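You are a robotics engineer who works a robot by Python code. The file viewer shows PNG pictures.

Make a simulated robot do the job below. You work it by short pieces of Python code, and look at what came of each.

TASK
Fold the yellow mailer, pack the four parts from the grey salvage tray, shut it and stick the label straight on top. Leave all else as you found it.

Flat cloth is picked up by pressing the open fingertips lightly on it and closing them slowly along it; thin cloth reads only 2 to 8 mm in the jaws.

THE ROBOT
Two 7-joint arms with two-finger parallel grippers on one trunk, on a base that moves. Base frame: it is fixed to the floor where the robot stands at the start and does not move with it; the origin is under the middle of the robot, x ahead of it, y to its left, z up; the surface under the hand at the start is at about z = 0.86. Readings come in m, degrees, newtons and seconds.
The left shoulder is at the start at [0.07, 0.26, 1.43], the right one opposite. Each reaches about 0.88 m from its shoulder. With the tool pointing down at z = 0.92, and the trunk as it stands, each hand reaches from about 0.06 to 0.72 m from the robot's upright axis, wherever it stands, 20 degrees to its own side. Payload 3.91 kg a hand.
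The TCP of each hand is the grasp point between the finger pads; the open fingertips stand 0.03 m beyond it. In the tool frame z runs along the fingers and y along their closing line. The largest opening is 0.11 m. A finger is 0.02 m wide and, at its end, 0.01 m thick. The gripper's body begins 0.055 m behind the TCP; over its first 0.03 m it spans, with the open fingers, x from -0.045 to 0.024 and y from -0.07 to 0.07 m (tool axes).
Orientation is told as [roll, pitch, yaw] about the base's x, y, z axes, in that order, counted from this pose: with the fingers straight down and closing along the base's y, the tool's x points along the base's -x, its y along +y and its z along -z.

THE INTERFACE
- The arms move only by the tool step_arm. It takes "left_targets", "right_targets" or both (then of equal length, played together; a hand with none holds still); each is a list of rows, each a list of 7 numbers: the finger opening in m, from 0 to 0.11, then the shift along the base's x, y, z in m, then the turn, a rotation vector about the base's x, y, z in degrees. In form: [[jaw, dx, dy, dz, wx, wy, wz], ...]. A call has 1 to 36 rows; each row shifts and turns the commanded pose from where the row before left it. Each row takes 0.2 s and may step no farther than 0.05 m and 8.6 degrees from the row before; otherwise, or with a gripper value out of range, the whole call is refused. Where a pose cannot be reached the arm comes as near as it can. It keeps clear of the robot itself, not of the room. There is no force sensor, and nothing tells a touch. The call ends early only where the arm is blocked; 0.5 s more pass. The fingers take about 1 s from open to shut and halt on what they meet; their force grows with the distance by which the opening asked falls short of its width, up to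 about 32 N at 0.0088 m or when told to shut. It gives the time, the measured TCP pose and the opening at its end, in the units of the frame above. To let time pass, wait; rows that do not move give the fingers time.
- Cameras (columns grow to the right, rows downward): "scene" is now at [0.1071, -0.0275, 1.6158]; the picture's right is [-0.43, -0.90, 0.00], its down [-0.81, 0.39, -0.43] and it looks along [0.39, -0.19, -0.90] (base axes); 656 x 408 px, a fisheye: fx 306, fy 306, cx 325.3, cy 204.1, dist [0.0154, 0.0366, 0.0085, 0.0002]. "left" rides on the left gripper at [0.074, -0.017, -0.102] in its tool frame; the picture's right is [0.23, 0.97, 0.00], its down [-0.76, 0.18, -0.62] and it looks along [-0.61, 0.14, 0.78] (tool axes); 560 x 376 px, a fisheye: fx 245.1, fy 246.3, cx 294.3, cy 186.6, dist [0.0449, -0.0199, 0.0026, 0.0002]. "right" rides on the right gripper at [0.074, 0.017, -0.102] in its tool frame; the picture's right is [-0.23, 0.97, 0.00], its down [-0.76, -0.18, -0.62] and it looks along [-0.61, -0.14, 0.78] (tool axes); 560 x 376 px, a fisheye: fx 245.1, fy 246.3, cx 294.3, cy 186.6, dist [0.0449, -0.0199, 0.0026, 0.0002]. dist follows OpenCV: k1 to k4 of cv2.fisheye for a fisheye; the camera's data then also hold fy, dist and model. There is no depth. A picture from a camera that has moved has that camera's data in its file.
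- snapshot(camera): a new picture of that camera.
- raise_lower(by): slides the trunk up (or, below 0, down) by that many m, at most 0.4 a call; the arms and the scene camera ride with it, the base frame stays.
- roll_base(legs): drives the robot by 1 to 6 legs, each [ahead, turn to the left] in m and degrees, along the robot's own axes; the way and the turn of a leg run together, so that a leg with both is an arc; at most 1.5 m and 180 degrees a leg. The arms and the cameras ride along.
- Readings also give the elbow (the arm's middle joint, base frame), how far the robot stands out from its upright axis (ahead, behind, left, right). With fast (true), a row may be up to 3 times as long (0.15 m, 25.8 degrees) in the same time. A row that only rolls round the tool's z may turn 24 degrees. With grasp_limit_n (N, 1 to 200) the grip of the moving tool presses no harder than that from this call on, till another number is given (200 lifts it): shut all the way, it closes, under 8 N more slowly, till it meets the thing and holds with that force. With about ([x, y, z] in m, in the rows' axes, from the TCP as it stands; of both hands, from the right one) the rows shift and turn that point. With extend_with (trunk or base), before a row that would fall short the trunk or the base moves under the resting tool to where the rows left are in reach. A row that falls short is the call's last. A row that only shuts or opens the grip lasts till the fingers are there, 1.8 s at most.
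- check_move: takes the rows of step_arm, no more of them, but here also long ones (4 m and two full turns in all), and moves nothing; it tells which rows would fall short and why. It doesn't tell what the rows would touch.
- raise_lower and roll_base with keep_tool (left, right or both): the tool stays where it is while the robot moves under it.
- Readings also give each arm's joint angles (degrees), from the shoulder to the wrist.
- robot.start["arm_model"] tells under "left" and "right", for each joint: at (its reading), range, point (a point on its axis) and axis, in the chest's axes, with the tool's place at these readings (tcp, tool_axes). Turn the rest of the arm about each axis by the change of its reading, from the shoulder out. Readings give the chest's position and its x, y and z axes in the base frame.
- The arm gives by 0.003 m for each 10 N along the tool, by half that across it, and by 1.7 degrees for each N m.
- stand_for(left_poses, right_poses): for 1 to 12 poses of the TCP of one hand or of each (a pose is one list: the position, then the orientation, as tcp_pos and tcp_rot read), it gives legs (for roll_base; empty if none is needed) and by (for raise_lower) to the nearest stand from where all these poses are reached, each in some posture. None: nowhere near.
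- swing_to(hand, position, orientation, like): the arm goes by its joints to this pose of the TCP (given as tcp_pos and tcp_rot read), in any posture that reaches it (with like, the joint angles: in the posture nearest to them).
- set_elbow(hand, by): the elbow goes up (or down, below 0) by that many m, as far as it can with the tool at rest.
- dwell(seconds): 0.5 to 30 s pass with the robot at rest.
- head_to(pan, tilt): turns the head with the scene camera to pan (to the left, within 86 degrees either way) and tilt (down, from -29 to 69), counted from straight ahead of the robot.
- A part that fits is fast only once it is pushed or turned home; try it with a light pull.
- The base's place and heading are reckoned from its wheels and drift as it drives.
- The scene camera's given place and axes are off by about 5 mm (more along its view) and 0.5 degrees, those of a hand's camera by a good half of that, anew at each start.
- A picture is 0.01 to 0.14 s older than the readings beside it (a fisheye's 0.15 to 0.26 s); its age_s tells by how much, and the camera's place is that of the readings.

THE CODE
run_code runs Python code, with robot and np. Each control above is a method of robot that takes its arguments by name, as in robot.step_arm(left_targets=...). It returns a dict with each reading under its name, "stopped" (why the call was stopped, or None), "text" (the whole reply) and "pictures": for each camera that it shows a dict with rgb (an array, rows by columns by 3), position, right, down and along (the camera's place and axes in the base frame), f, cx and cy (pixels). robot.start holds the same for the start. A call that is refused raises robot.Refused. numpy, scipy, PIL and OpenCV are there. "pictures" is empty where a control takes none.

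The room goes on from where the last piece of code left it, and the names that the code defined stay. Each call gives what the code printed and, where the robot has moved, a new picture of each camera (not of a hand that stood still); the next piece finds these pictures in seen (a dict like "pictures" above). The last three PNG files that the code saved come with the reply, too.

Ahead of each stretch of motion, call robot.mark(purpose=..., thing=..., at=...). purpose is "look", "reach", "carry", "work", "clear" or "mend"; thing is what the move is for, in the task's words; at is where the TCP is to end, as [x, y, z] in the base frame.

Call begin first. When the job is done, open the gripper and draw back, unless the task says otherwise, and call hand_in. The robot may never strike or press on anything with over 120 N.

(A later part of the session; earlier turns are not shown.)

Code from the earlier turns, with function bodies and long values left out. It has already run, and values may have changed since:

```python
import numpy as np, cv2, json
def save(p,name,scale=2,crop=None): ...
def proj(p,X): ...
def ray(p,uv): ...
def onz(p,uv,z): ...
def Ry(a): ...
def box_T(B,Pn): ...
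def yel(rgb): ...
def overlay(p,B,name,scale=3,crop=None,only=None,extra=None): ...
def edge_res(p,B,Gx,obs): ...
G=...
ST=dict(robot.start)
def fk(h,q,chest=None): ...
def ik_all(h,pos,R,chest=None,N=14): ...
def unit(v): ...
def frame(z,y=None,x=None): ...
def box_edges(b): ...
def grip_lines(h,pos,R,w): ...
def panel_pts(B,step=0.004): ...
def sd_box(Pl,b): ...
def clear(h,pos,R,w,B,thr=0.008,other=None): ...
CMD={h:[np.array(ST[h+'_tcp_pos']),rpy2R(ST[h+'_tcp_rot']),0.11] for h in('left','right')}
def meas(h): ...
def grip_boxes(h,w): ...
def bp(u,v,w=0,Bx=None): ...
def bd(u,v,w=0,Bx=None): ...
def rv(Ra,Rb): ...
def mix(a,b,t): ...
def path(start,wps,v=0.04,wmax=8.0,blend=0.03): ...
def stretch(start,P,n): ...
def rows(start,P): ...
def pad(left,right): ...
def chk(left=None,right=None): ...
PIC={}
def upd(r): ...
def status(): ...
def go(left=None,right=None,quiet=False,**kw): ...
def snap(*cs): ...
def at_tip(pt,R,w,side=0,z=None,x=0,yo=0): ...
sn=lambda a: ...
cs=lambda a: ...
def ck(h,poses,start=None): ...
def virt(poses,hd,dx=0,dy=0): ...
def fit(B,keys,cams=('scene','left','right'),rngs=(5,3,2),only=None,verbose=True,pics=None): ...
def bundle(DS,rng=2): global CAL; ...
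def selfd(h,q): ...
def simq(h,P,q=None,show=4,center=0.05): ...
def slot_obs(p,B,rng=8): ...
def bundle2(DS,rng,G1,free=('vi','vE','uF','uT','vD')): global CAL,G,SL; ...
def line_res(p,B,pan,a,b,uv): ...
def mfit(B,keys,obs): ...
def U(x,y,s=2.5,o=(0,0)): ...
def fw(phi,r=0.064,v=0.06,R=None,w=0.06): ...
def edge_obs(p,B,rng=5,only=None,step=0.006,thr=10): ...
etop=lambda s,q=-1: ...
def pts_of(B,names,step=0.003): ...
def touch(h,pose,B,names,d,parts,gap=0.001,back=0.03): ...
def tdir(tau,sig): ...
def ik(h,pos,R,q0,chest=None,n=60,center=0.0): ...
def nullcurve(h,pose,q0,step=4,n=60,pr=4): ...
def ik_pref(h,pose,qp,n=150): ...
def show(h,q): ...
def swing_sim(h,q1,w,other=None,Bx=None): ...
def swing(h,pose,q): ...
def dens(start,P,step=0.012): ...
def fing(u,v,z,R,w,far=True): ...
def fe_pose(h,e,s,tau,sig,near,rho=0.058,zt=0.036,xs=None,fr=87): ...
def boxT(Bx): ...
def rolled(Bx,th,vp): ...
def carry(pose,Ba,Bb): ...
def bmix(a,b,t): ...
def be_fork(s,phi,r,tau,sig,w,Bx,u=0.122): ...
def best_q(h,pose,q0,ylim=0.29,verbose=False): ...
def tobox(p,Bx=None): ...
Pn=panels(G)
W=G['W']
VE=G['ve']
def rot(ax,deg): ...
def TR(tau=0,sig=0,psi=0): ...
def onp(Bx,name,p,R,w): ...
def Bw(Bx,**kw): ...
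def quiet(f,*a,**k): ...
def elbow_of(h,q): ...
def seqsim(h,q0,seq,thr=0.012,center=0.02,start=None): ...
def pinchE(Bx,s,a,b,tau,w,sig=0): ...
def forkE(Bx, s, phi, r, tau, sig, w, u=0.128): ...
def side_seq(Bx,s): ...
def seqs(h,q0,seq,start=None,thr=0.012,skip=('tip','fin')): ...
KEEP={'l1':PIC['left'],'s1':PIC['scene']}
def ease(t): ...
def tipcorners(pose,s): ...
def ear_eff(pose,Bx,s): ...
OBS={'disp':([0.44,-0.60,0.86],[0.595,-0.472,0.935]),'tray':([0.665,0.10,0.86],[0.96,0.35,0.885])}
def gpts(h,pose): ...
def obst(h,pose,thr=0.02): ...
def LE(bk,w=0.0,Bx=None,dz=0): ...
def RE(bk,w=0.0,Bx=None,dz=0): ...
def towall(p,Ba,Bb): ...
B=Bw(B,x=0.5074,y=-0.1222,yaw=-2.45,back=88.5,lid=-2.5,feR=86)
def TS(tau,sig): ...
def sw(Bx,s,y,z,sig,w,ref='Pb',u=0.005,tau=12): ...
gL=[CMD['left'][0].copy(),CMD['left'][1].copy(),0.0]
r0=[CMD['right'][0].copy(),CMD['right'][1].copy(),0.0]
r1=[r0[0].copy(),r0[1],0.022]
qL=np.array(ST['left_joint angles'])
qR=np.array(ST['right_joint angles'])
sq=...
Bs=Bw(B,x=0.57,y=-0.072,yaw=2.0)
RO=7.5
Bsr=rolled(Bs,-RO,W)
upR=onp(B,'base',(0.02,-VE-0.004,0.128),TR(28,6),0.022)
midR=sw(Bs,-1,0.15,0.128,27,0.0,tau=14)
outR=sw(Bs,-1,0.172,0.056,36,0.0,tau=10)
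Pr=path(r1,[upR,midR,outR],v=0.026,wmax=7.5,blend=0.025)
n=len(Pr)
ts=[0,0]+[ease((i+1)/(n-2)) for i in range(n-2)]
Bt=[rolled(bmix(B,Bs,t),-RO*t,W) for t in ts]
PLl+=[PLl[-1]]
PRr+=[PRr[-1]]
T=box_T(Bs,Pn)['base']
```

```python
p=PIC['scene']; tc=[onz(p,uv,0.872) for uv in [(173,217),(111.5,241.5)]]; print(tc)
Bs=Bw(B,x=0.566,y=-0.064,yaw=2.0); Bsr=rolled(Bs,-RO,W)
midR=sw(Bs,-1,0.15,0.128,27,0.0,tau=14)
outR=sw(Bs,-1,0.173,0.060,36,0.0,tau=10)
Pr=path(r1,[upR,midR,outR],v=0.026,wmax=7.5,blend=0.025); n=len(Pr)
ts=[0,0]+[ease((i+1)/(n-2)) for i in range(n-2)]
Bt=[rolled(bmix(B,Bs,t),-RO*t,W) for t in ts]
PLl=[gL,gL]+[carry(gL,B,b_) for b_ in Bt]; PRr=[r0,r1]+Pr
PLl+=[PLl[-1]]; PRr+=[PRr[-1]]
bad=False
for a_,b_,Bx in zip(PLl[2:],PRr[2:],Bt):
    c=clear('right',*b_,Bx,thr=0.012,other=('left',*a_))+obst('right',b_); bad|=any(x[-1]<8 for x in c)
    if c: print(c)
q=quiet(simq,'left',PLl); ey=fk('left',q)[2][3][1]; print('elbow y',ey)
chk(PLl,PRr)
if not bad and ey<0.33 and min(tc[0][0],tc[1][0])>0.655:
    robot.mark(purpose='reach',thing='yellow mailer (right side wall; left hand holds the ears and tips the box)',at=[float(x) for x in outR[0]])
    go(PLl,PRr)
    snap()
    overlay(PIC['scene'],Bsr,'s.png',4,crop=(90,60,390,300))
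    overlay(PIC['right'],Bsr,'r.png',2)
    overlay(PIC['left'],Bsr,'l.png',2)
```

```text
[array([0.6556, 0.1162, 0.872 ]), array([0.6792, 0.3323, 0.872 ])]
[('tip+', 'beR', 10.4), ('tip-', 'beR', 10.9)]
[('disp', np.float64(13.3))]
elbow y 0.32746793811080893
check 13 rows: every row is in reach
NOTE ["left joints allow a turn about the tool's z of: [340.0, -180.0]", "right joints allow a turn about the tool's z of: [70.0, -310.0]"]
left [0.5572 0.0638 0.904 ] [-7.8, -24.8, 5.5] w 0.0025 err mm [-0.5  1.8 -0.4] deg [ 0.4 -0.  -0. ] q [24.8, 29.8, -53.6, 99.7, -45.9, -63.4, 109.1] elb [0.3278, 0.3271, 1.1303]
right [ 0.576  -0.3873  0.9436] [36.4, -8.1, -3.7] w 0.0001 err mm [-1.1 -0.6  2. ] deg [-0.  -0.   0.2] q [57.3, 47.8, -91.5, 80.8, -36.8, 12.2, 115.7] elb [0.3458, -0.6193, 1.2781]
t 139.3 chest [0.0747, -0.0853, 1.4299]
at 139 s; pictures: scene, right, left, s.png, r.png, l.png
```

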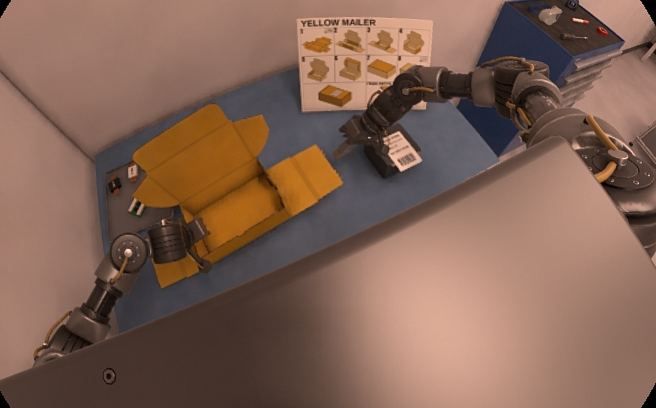

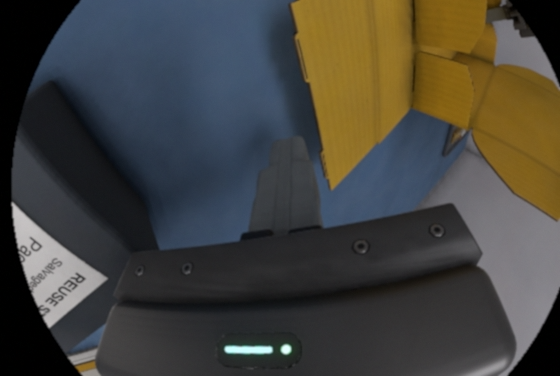

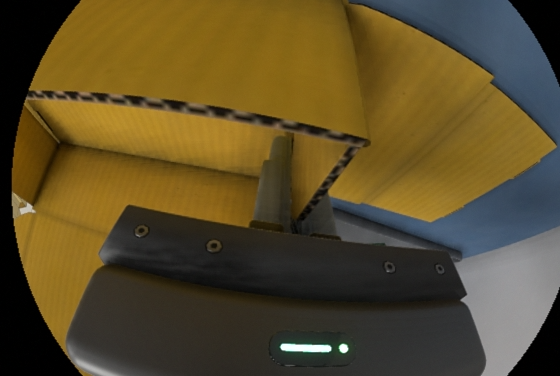

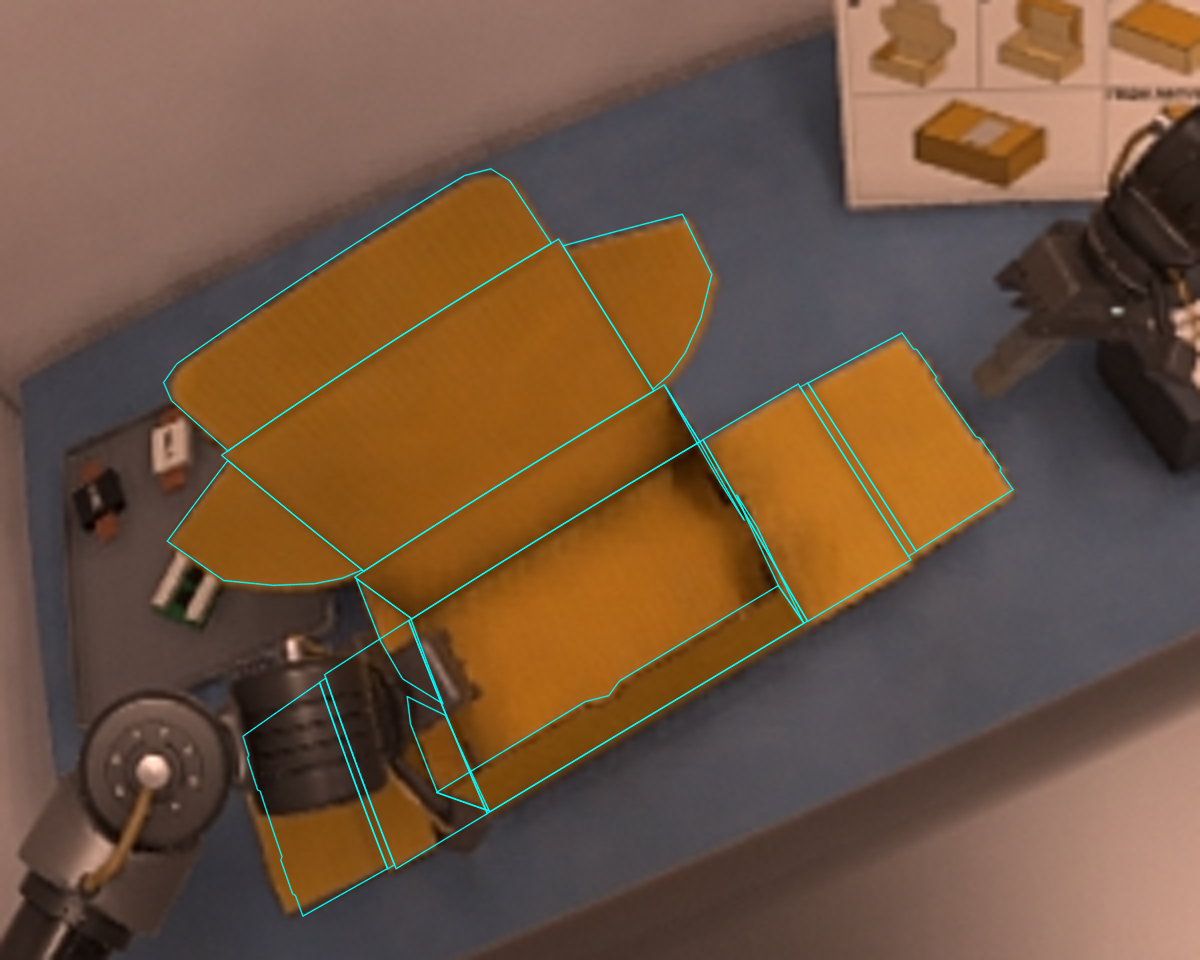

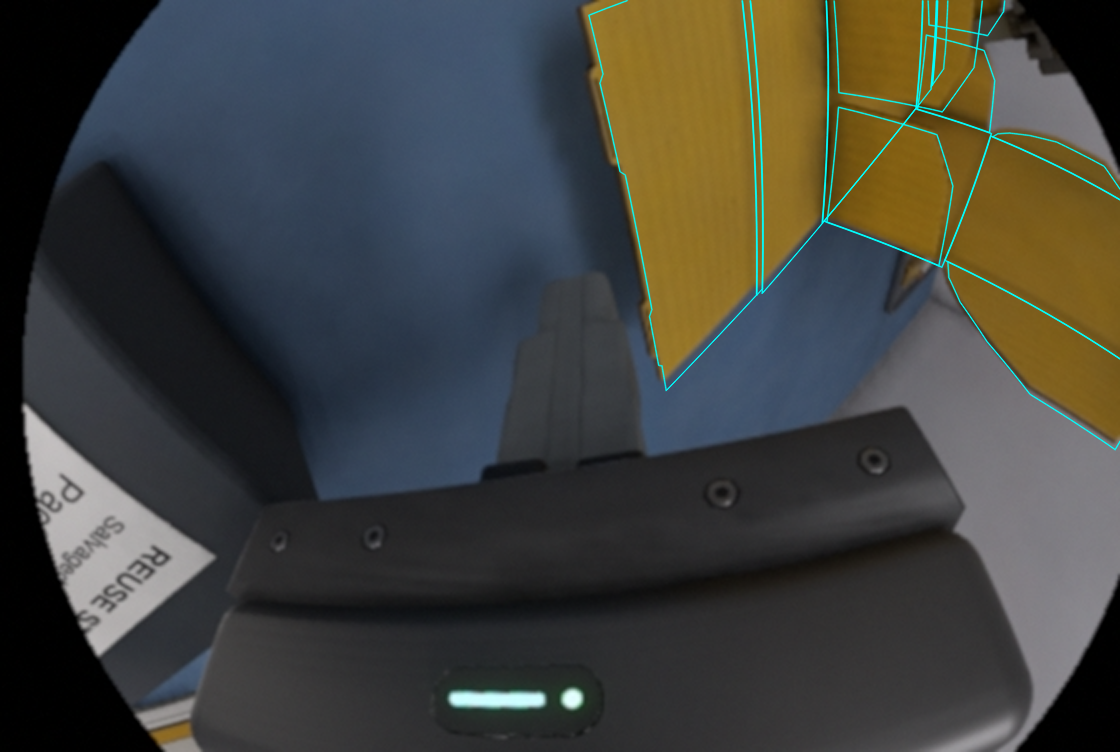

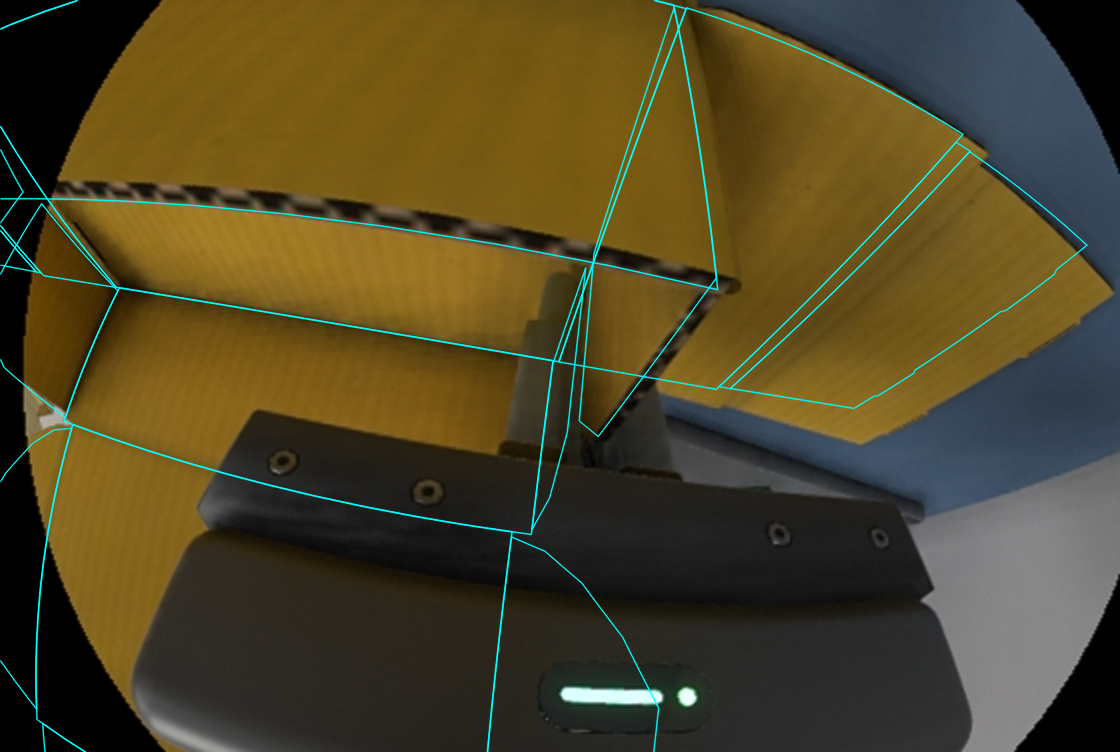

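```python
KEEP['r5']=PIC['right']
Bf=fit(Bw(Bsr,outR=-0.5,outL=7.5),['x','y','outR'],only=['outR','topR','inR'],cams=('scene','right'),rngs=(6,4,2))
T=box_T(Bf,Pn)['inR']; tip=T[:3,:3]@np.array([0.005,-G['vi'],0])+T[:3,3]
Bs=Bw(Bs,x=Bs['x']+Bf['x']-Bsr['x'],y=Bs['y']+0.5*(Bf['y']-Bsr['y']))
t=tobox(tip,Bs); print('tip y,z',-t[1]-W,t[2])
Bs0=Bw(B,x=0.566,y=-0.064,yaw=2.0)   # the pose the left hand is commanded for
def pol(psi,rho): return rho*cs(psi),rho*sn(psi)
K=[(7.5,0.161,0.038,37,0),(7.5,0.147,0.021,38,0),(7.5,0.137,0.016,39,0),(6,0.132,0.026,41,0),(4,0.122,0.040,43,0),(2,*pol(27,0.12),45,0),(0.5,*pol(37,0.116),46,0),(0,*pol(47,0.113),47,0.004),(0,*pol(57,0.111),48,0.018),(0,*pol(67,0.11),48,0.034),(0,*pol(75,0.11),48,0.045),(0,*pol(77,0.11),48,0.045)]
PRr=[sw(Bs,-1,y,z,sg,w,tau=10) for ro,y,z,sg,w in K]
PLl=[carry(gL,B,rolled(Bs0,-ro,W)) for ro,*_ in K]
for i,(ro,*_) in enumerate(K):
    if ro==0: PLl[i][0]=PLl[i][0]-[0,0,0.001]
for (ro,y,z,sg,w),a_,b_ in zip(K,PLl,PRr):
    print(ro,round(y,3),round(z,3),clear('right',*b_,rolled(Bw(Bs,outR=-0.5),-ro,W),thr=0.012,other=('left',*a_)),obst('right',b_))
simq('right',PRr,show=4)
chk(PLl,PRr)
```

```text
{'scene': 36, 'right': 24} med 0.41 {'x': 0.563, 'y': -0.0621, 'outR': -1.0668}
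tip y,z 0.1559097485494133 0.0503943551782301
7.5 0.161 0.038 [] [('disp', np.float64(7.4))]
7.5 0.147 0.021 [('tip+', 'inR', 11.9), ('fin+', 'inR', 8.2), ('tip-', 'TABLE', 11.8)] [('disp', np.float64(5.8))]
7.5 0.137 0.016 [('tip+', 'inR', 8.4), ('fin+', 'inR', 3.3), ('tip+', 'TABLE', 11.9), ('tip-', 'TABLE', 6.6)] [('disp', np.float64(8.8))]
6 0.132 0.026 [('tip+', 'inR', -3.7), ('fin+', 'inR', 5.4), ('tip-', 'inR', -0.6), ('fin-', 'inR', 5.3)] [('disp', np.float64(13.9))]
4 0.122 0.04 [('tip+', 'inR', 8.9), ('tip-', 'inR', 3.3)] []
2 0.107 0.054 [] []
0.5 0.093 0.07 [] []
0 0.077 0.083 [] []
0 0.06 0.093 [] []
0 0.043 0.101 [] []
0 0.028 0.106 [] []
0 0.025 0.107 [] []
right 0 [ 55  46 -92  78 -34  13 115] e 0.0 0.0 self 0.096 elb [ 0.35 -0.61  1.26]
right 4 [ 52  43 -90  77 -31  16 116] e 0.0 0.0 self 0.094 elb [ 0.35 -0.6   1.25]
right 8 [ 53  43 -87  86 -32  12 122] e 0.0 0.0 self 0.095 elb [ 0.36 -0.6   1.25]
right 11 [ 52  41 -85  88 -32   9 124] e 0.0 0.0 self 0.097 elb [ 0.36 -0.59  1.24]
check 12 rows: every row is in reach
at 139 s; pictures: scene
```

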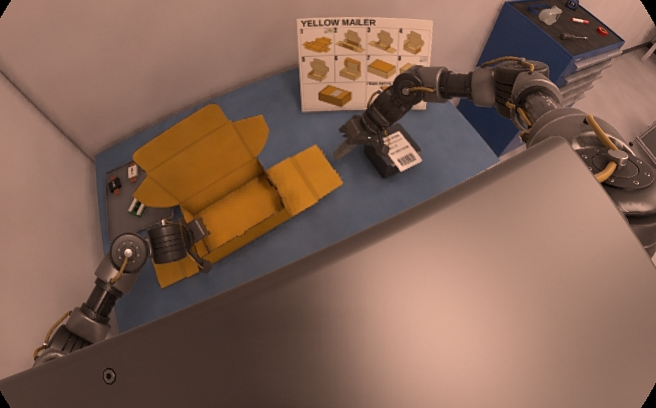

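```python
p=PIC['right']
b1=onz(p,(107/2,162/2),0.86); b2=onz(p,(292/2,398/2),0.86); print(b1,b2)
def onplane(p,uv,n,d0):
    r=ray(p,uv); r=r[1] if isinstance(r,tuple) else r
    o=np.array(p['position']); t=(d0-n@o)/(n@r); return o+t*r
dv=(b2-b1)/np.linalg.norm(b2-b1); nn=np.array([-dv[1],dv[0],0])
for uv in [(40/2,245/2),(150/2,385/2),(262/2,503/2)]: print(onplane(p,uv,nn,nn@b1))
save(p,'r.png',4,crop=(0,60,200,340))
```

```text
[ 0.4833 -0.4712  0.86  ] [ 0.5874 -0.4678  0.86  ]
[ 0.4877 -0.4711  0.9284]
[ 0.5209 -0.47    0.932 ]
[ 0.5539 -0.4689  0.9396]
at 139 s; pictures: r.png
```

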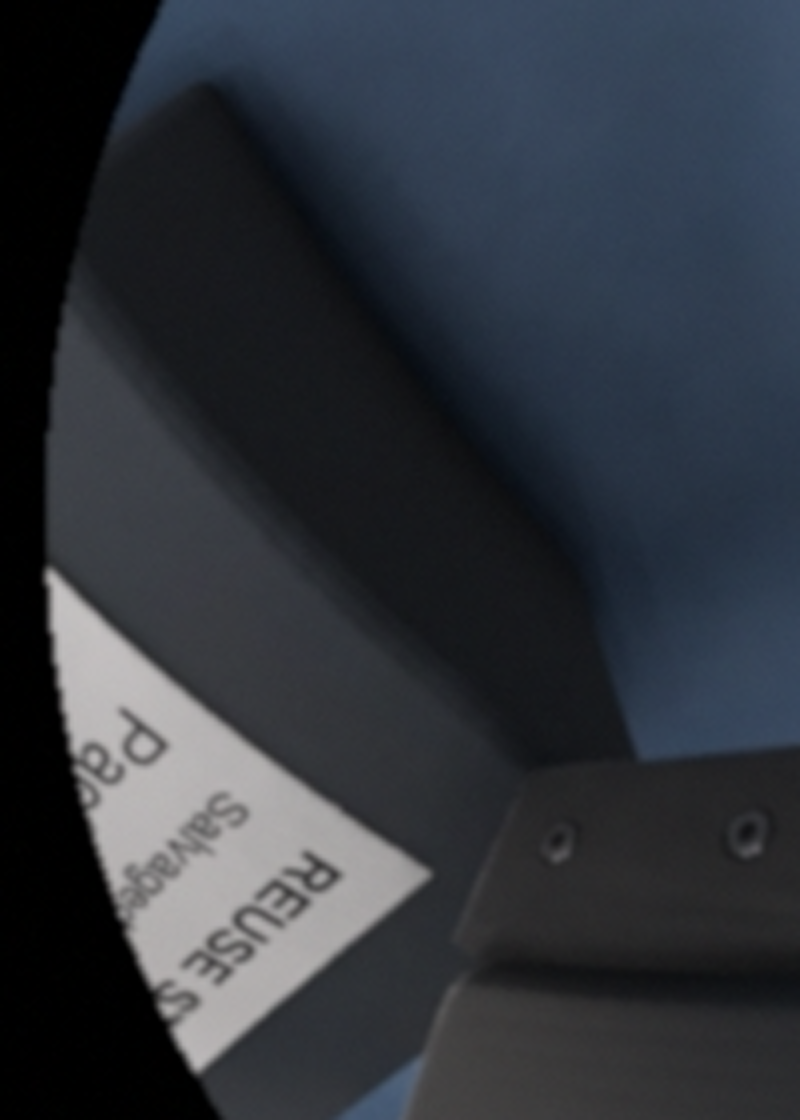

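```python
OBS['disp']=([0.44,-0.60,0.86],[0.592,-0.468,0.935]); OBS['tray']=([0.653,0.10,0.86],[0.96,0.35,0.885])
K=[(7.5,0.160,0.040,31,0),(7.5,0.148,0.021,31,0),(7.5,0.140,0.015,32,0),(6.3,0.134,0.023,36,0),(4.3,0.124,0.038,40,0),(2,*pol(26,0.121),44,0),(0.5,*pol(37,0.116),46,0),(0,*pol(47,0.113),47,0.004),(0,*pol(57,0.111),48,0.018),(0,*pol(67,0.11),48,0.034),(0,*pol(75,0.11),48,0.045),(0,*pol(77,0.11),48,0.045)]
PRr=[sw(Bs,-1,y,z,sg,w,tau=10) for ro,y,z,sg,w in K]
PLl=[carry(gL,B,rolled(Bs0,-ro,W)) for ro,*_ in K]
for i,(ro,*_) in enumerate(K):
    if ro==0: PLl[i][0]=PLl[i][0]-[0,0,0.001]
PRr+=[PRr[-1]]; PLl+=[PLl[-1]]
bad=False
for i,((ro,y,z,sg,w),a_,b_) in enumerate(zip(K,PLl,PRr)):
    c=clear('right',*b_,rolled(Bw(Bs,outR=-1),-ro,W),thr=0.012,other=('left',*a_)); o=obst('right',b_,0.03)
    print(ro,round(y,3),round(z,3),c,o); bad|=any(x[-1]<13 for x in o) or (i<3 and any(x[-1]<0.5 for x in c))
chk(PLl,PRr)
if not bad:
    robot.mark(purpose='work',thing='yellow mailer (raise the right side wall)',at=[float(x) for x in PRr[-1][0]])
    go(PLl,PRr)
    snap()
    Bx=Bw(Bs,outR=60,topR=25,inR=25)
    overlay(PIC['scene'],Bx,'s.png',4,crop=(90,60,390,300))
    overlay(PIC['right'],Bx,'r.png',2)
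```

```text
7.5 0.16 0.04 [('tip+', 'inR', 8.6)] [('disp', np.float64(16.1))]
7.5 0.148 0.021 [('tip+', 'inR', 8.1), ('fin+', 'inR', 5.4)] [('disp', np.float64(16.4))]
7.5 0.14 0.015 [('tip+', 'inR', 5.4), ('fin+', 'inR', 0.5), ('tip+', 'TABLE', 11.8), ('tip-', 'TABLE', 7.3)] [('disp', np.float64(17.9))]
6.3 0.134 0.023 [('tip+', 'inR', -3.0), ('fin+', 'inR', 4.5), ('tip-', 'inR', 0.9), ('fin-', 'inR', 4.5)] [('disp', np.float64(18.6))]
4.3 0.124 0.038 [('tip+', 'inR', 6.4), ('tip-', 'inR', 0.8)] [('disp', np.float64(26.9))]
2 0.109 0.053 [] []
0.5 0.093 0.07 [] []
0 0.077 0.083 [] []
0 0.06 0.093 [] []
0 0.043 0.101 [] []
0 0.028 0.106 [] []
0 0.025 0.107 [] []
check 13 rows: every row is in reach
NOTE ["left joints allow a turn about the tool's z of: [350.0, -200.0]", "right joints allow a turn about the tool's z of: [60.0, -320.0]"]
left [0.5597 0.0566 0.9051] [0.2, -25.1, 2.1] w 0.0025 err mm [1.8 0.2 1.8] deg [ 0.2 -0.1 -0.1] q [25.6, 25.0, -52.2, 97.2, -53.7, -72.2, 111.4] elb [0.3367, 0.2974, 1.1193]
right [ 0.5687 -0.2575  0.9666] [48.6, -6.7, -5.5] w 0.0449 err mm [-0.8 -0.7  0.2] deg [ 0.2 -0.  -0. ] q [52.4, 40.9, -85.9, 87.9, -31.5, 8.8, 123.8] elb [0.3615, -0.59, 1.2434]
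t 142.4 chest [0.0752, -0.0856, 1.4301]
at 142 s; pictures: scene, right, left, s.png, r.png
```

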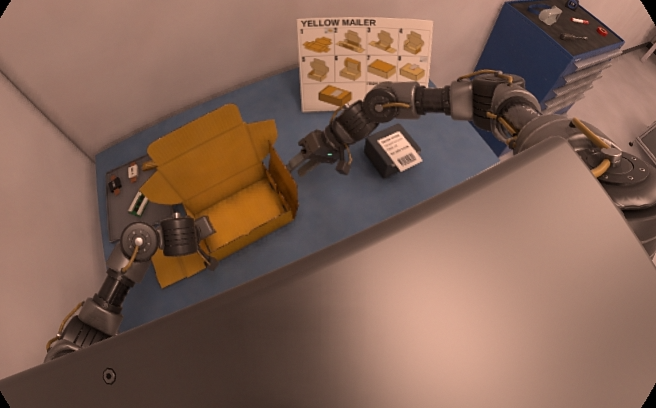

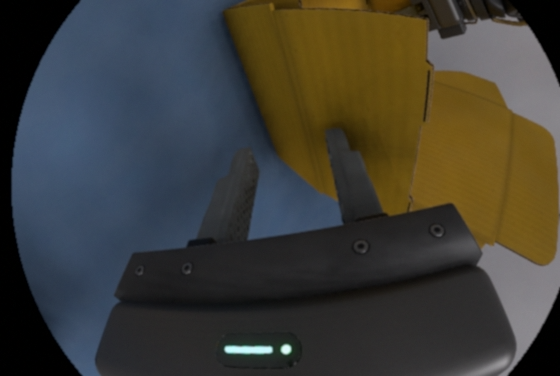

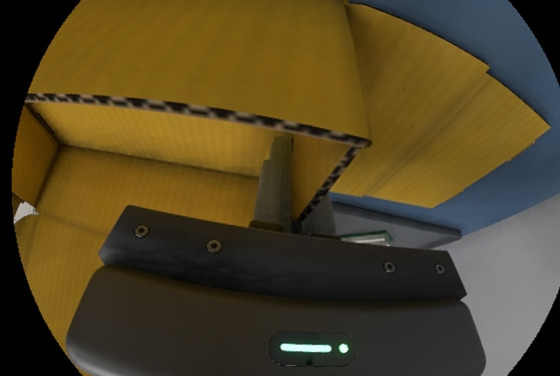

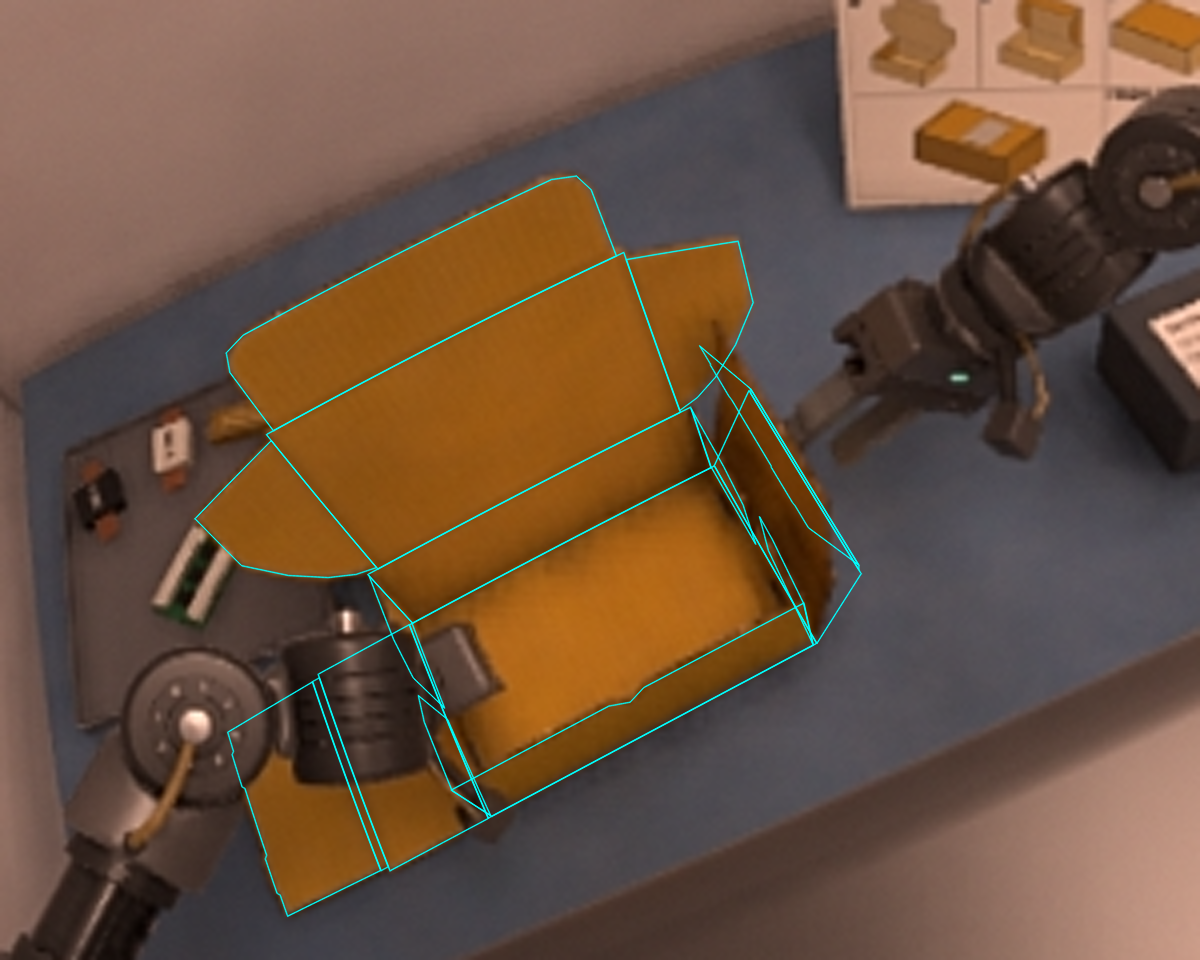

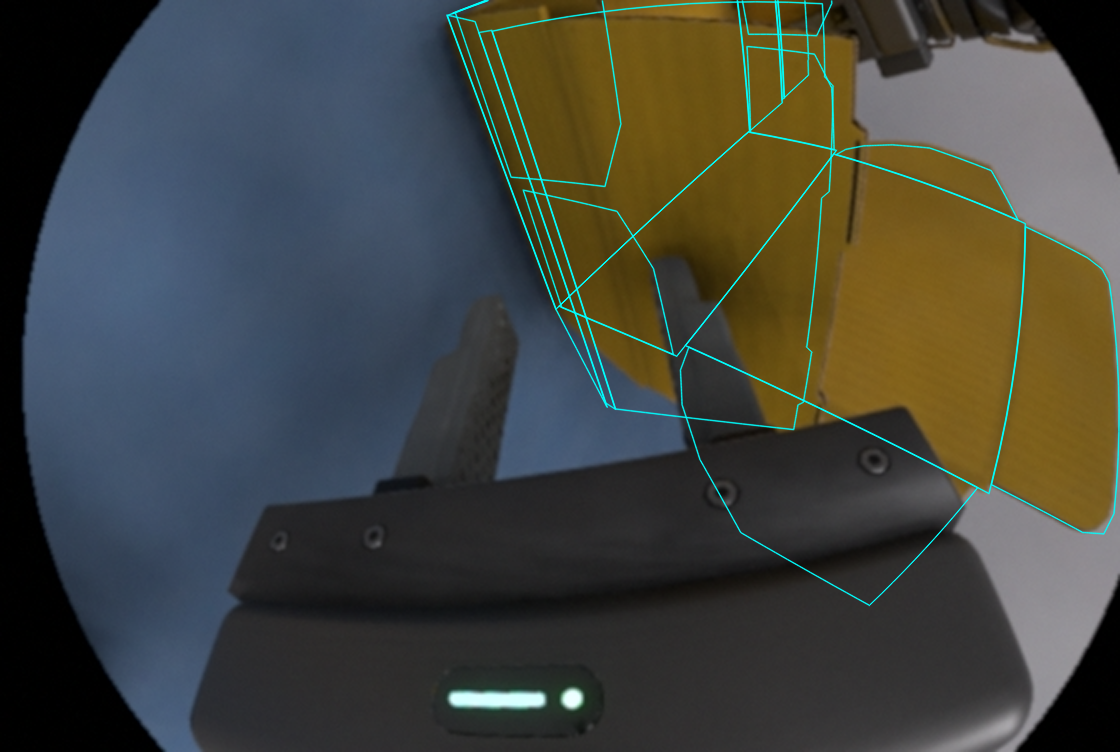

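```python
from scipy.optimize import least_squares
def P3(Bx,name,u,v,w=0.0):
    T=box_T(Bx,Pn)[name]; return T[:3,:3]@np.array([u,v,w])+T[:3,3]
def pr(p,X): return np.array(proj(p,np.array(X))).reshape(-1)[:2]
def pfit(Bx,keys,obs,tie=None):
    def mk(x):
        b=Bw(Bx,**{k:float(v) for k,v in zip(keys,x)})
        if tie: tie(b)
        return b
    def res(x):
        b=mk(x); o=[]
        for ob in obs:
            p,name,uv=ob[0],ob[1],np.array(ob[-1],float)
            if len(ob)==4: o+=list(pr(p,P3(b,name,*ob[2]))-uv)
            else:
                a_,c_=P3(b,name,*ob[2]),P3(b,name,*ob[3]); L=np.array([pr(p,a_+(c_-a_)*t) for t in np.linspace(-0.2,1.2,29)])
                i=min(np.argmin(np.linalg.norm(L-uv,axis=1)),27); d_=L[i+1]-L[i]; d_/=np.linalg.norm(d_); e=uv-L[i]; o.append(d_[0]*e[1]-d_[1]*e[0])
        return np.array(o)
    s=least_squares(res,[Bx.get(k,0) for k in keys],x_scale=[0.001 if k in 'xyz' else 1 for k in keys],diff_step=None)
    print({k:round(float(v),4) for k,v in zip(keys,s.x)},'res',np.round(s.fun,1)); return mk(s.x)
p=PIC['right']; th=-0.0018
def tieR(b): b['inR']=b['topR']
Bx=pfit(Bw(Bs,outR=75,topR=8,inR=8),['outR','topR','x'],[(p,'outR',(-0.0801,-G['vo'],th),(545/2,8/2)),(p,'inR',(-G['uI'],-G['vi'],th),(857/2,40/2)),(p,'outR',(0.0801,-G['vo'],th),(640/2,385/2))],tieR)
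overlay(p,Bx,'r.png',2,only=['outR','topR','inR','dustR','lid','tuck'])
save(PIC['scene'],'s.png',10,crop=(240,110,330,230))
```

```text
{'outR': 75.6119, 'topR': 3.4959, 'x': 0.5658} res [-0.1 -0.2 -0.2 -0.4  1.6  2. ]
at 142 s; pictures: r.png, s.png
```

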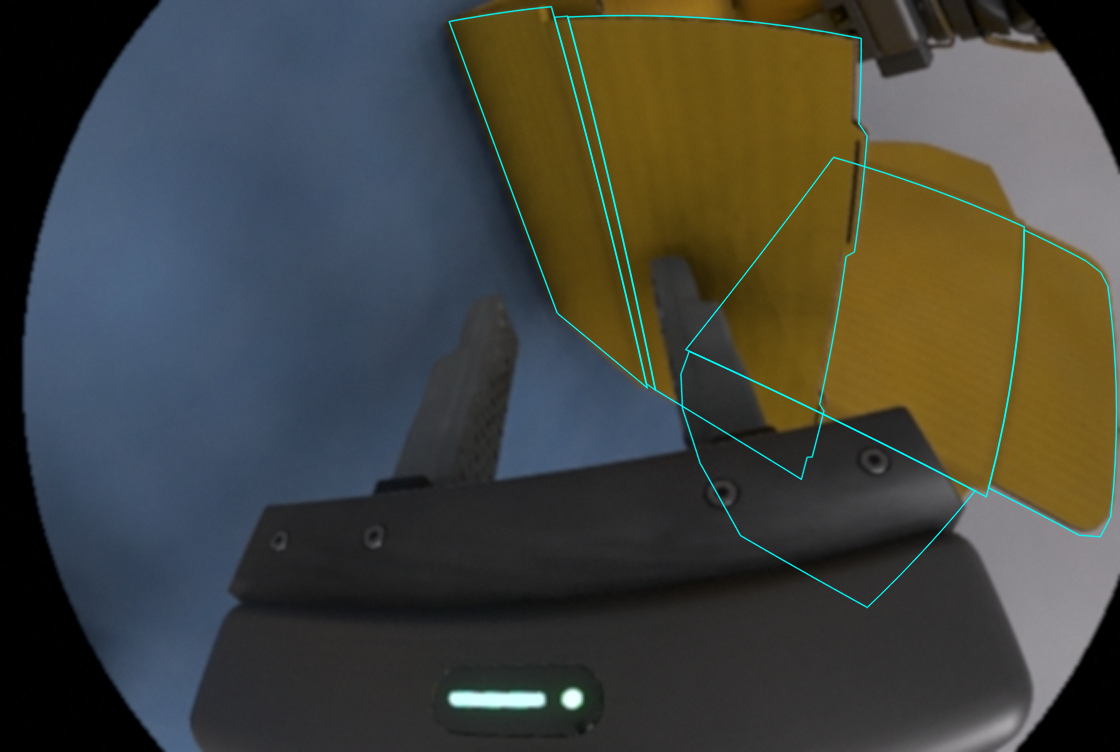

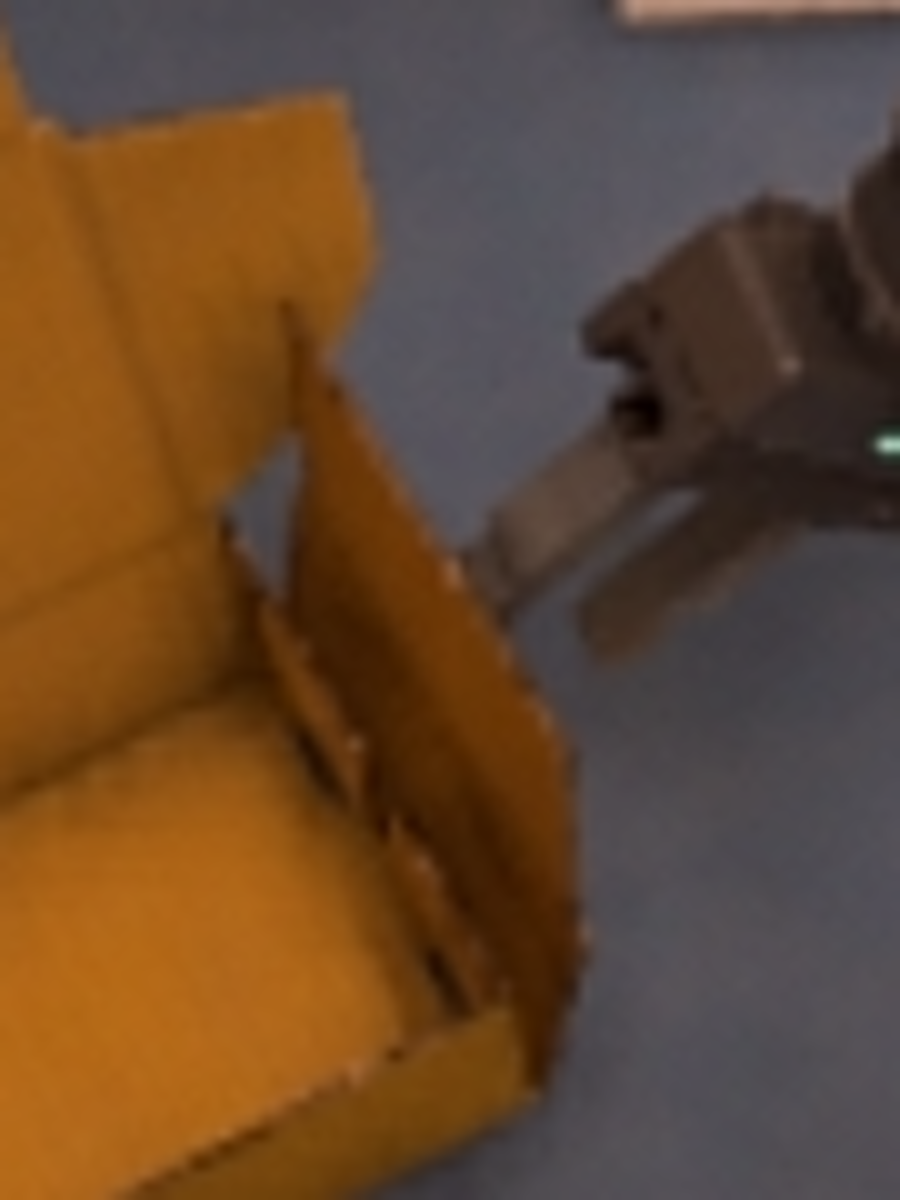

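```python
Bs=Bw(Bs,x=0.5655,y=-0.0638)
def roll_keys():
    return [('Pb',0.012,0.120,46,0.052),('Pb',-0.004,0.128,44,0.056),('Pb',-0.020,0.128,42,0.056),('Pb',-0.035,0.120,40,0.056),
            ('Po',0.005,0.068,38,0.056),('Po',0.003,0.065,32,0.056),('Po',0.0025,0.062,25,0.056),('Po',0.0025,0.058,18,0.055),('Po',0.0025,0.053,11,0.052),
            ('Po',0.0025,0.046,5,0.048),('Po',0.0025,0.040,1,0.042),('Po',0.0025,0.034,0,0.036),('Po',0.0025,0.029,0,0.030),('Po',0.0025,0.025,0,0.025)]
PRr=[sw(Bs,-1,y,z,sg,w,ref,tau=10+3*min(1,i/9)) for i,(ref,y,z,sg,w) in enumerate(roll_keys())]
PRr+=[PRr[-1],PRr[-1]]
def inner_angle(pose,Bx,s):
    best=0
    for c in tipcorners(pose,-s):
        t=tobox(c,Bx); y,z=s*t[1]-W,t[2]; g_=np.degrees(np.arctan2(z-0.082,y+0.003))%360
        if g_>best: best,d2=g_,np.hypot(z-0.082,y+0.003)
    return round(best),round(d2,3)
for p in PRr:
    g_,d2=inner_angle(p,Bs,-1); b_=max(0,g_-90)/2
    print(np.round(p[0],3),g_,d2,[c for c in clear('right',*p,Bw(Bs,outR=90,topR=b_,inR=b_),thr=0.012,other=('left',*CMD['left'])) if c[0][:3] not in('tip','fin') or c[1] in ('front','back','base')])
simq('right',PRr,show=3)
chk(None,PRr)
```

```text
[ 0.572 -0.247  0.978] 68 0.041 []
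[ 0.571 -0.232  0.986] 91 0.046 []
[ 0.57  -0.216  0.988] 110 0.049 []
[ 0.57  -0.201  0.982] 130 0.05 []
[ 0.569 -0.191  0.971] 150 0.042 []
[ 0.569 -0.184  0.968] 163 0.043 []
[ 0.568 -0.179  0.964] 175 0.045 []
[ 0.568 -0.174  0.958] 189 0.047 []
[ 0.568 -0.171  0.95 ] 203 0.049 []
[ 0.567 -0.17   0.941] 217 0.053 []
[ 0.567 -0.17   0.933] 229 0.055 []
[ 0.568 -0.173  0.927] 238 0.057 []
[ 0.568 -0.176  0.922] 245 0.058 []
[ 0.568 -0.178  0.918] 251 0.06 []
[ 0.568 -0.178  0.918] 251 0.06 []
[ 0.568 -0.178  0.918] 251 0.06 []
right 0 [ 54  40 -85  90 -34   5 126] e 0.0 0.0 self 0.099 elb [ 0.37 -0.58  1.25]
right 3 [ 55  35 -84  94 -39  -8 130] e 0.0 0.0 self 0.105 elb [ 0.39 -0.55  1.24]
right 6 [ 57  26 -85  93 -50 -24 136] e 0.0 0.0 self 0.101 elb [ 0.42 -0.5   1.24]
right 9 [ 58  13 -87  85 -69 -39 147] e 0.0 0.0 self 0.088 elb [ 0.45 -0.42  1.24]
right 12 [ 57  11 -88  80 -70 -42 146] e 0.0 0.0 self 0.085 elb [ 0.45 -0.41  1.23]
right 15 [ 56  11 -87  79 -70 -43 144] e 0.0 0.0 self 0.084 elb [ 0.44 -0.41  1.22]
check 16 rows: every row is in reach
at 142 s; pictures: scene
```

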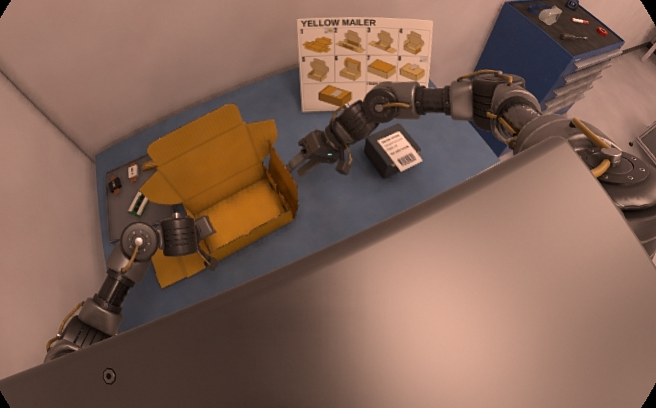

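```python
def roll_keys():
    return [('Pb',0.012,0.121,46,0.052),('Pb',-0.004,0.130,44,0.058),('Pb',-0.021,0.130,42,0.058),('Pb',-0.037,0.122,40,0.058),
            ('Po',0.004,0.070,38,0.058),('Po',0.003,0.066,32,0.058),('Po',0.0025,0.062,25,0.058),('Po',0.0025,0.058,18,0.058),('Po',0.0025,0.053,11,0.053),
            ('Po',0.0025,0.046,5,0.048),('Po',0.0025,0.040,1,0.042),('Po',0.0025,0.034,0,0.036),('Po',0.0025,0.029,0,0.030),('Po',0.0025,0.025,0,0.025)]
PR_all=[sw(Bs,-1,y,z,sg,w,ref,tau=10+3*min(1,i/9)) for i,(ref,y,z,sg,w) in enumerate(roll_keys())]
PRr=PR_all[:7]+[PR_all[6]]
hl=[CMD['left'][0]-[0,0,0.001],CMD['left'][1],0.0]
PLl=[hl]*len(PRr)
chk(PLl,PRr)
robot.mark(purpose='work',thing='yellow mailer (roll the right inner wall over the ears)',at=[float(x) for x in PR_all[-1][0]])
go(PLl,PRr)
snap()
Bx=Bw(Bs,outR=90,topR=43,inR=43)
overlay(PIC['scene'],Bx,'s.png',5,crop=(140,100,350,300))
overlay(PIC['right'],Bx,'r.png',2,only=['outR','topR','inR','front','back','base'])
```

```text
check 8 rows: every row is in reach
NOTE ["left joints allow a turn about the tool's z of: [350.0, -200.0]", "right joints allow a turn about the tool's z of: [40.0, -330.0]"]
left [0.5573 0.0578 0.903 ] [0.0, -25.1, 2.4] w 0.0025 err mm [-0.6  1.4  0.7] deg [ 0.  -0.1  0.1] q [25.5, 24.9, -52.1, 97.3, -53.9, -72.6, 111.6] elb [0.3344, 0.2991, 1.1179]
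right [ 0.5677 -0.1792  0.966 ] [25.9, -10.9, -3.1] w 0.058 err mm [-0.5 -1.3  2. ] deg [ 0.4 -0.1  0.1] q [60.8, 26.4, -91.5, 93.8, -46.2, -21.6, 139.3] elb [0.4269, -0.5073, 1.2549]
t 144.3 chest [0.0741, -0.0849, 1.4289]
at 144 s; pictures: scene, right, s.png, r.png
```

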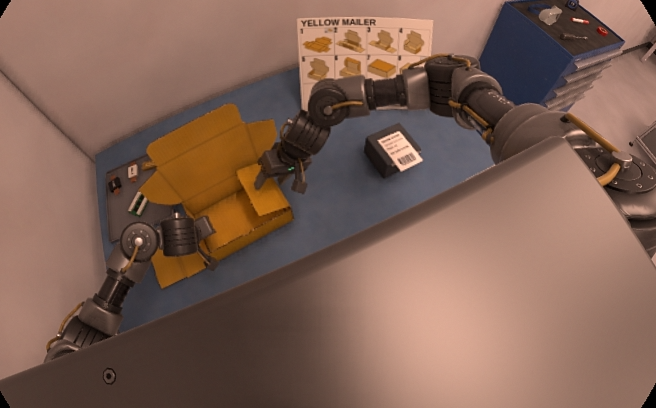

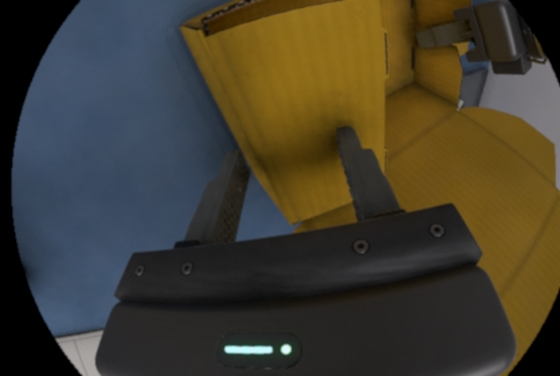

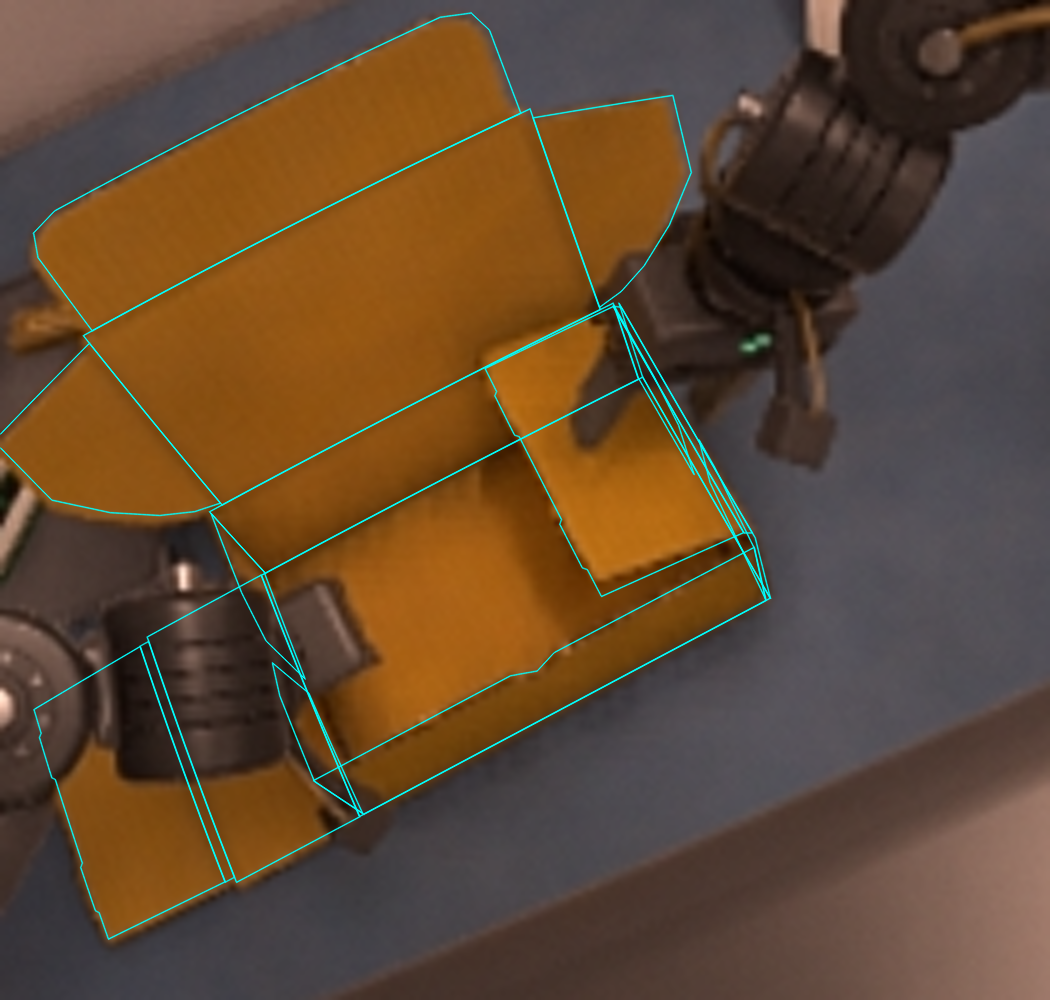

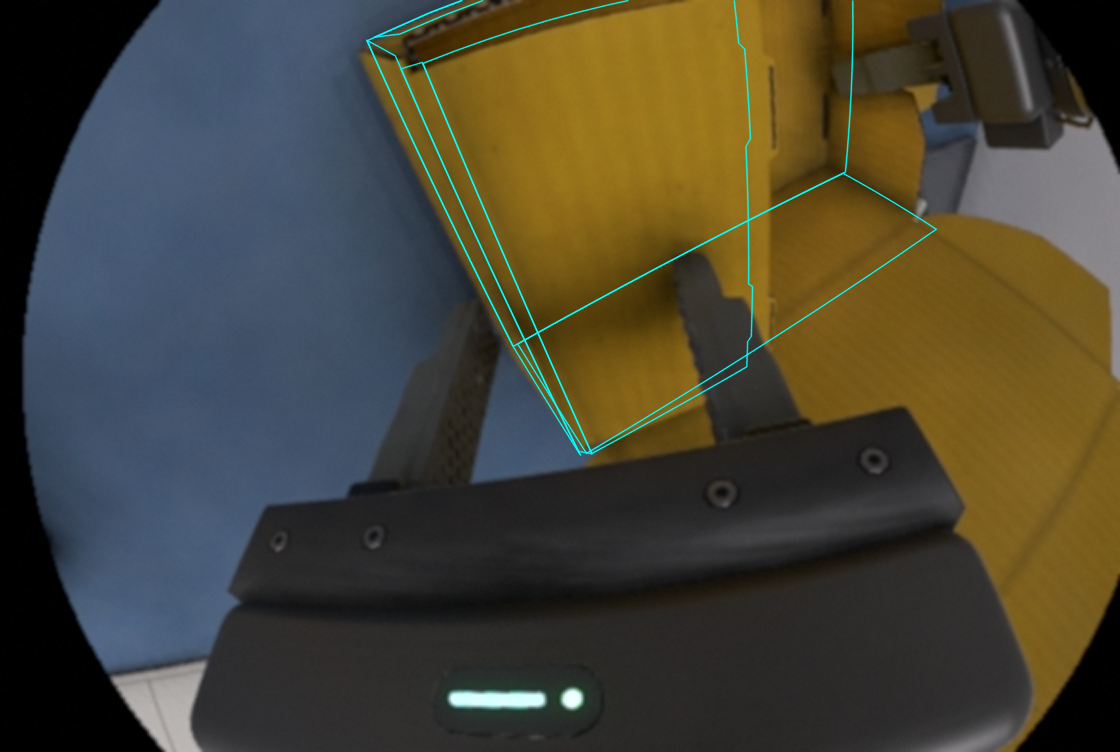

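```python
PRr=PR_all[7:]+[PR_all[-1]]*2
r=go(None,PRr)
print(ST['text'][:300])
snap()
Bx=Bw(Bs,outR=90,topR=80,inR=80)
overlay(PIC['scene'],Bx,'s.png',5,crop=(140,100,350,300))
overlay(PIC['right'],Bx,'r.png',2,only=['outR','topR','inR','front','back','base'])
save(PIC['left'],'l.png',6,crop=(0,70,140,240))
```

```text
NOTE ["right joints allow a turn about the tool's z of: [190.0, -350.0]"]
left [0.5568 0.0551 0.9043] [0.1, -25.1, 2.4] w 0.0025 err mm [-1.1 -1.3  2. ] deg [ 0.1 -0.1  0.2] q [25.5, 24.8, -52.3, 97.2, -53.6, -72.6, 111.5] elb [0.3337, 0.2959, 1.1172]
right [ 0.568  -0.1785  0.9179] [0.4, -12.8, 2.0] w 0.0256 err mm [ 0.2 -0.1  0.1] deg [0.4 0.2 0.1] q [63.6, 10.2, -100.1, 81.2, -63.9, -34.5, 150.8] elb [0.4636, -0.4033, 1.2581]
t 146.8 chest [0.0738, -0.085, 1.4293]
t: 0.0
left_tcp_pos: [0.6335, 0.1225, 1.0474]
left_tcp_rot: [0.0, 0.1, 0.0]
left_gripper_width: 0.11
left_joint angles: [41.2, -9.1, -10.3, 66.2, 0.0, -108.2, 13.7]
left_elbow: [0.336, 0.1947, 1.1698]
right_tcp_pos: [0.4773, -0.271, 1.0539]
right_tcp_rot: [0.0, 0.1, -0.1]
right_gripper_width: 0.1099
at 147 s; pictures: scene, right, s.png, r.png, l.png
```

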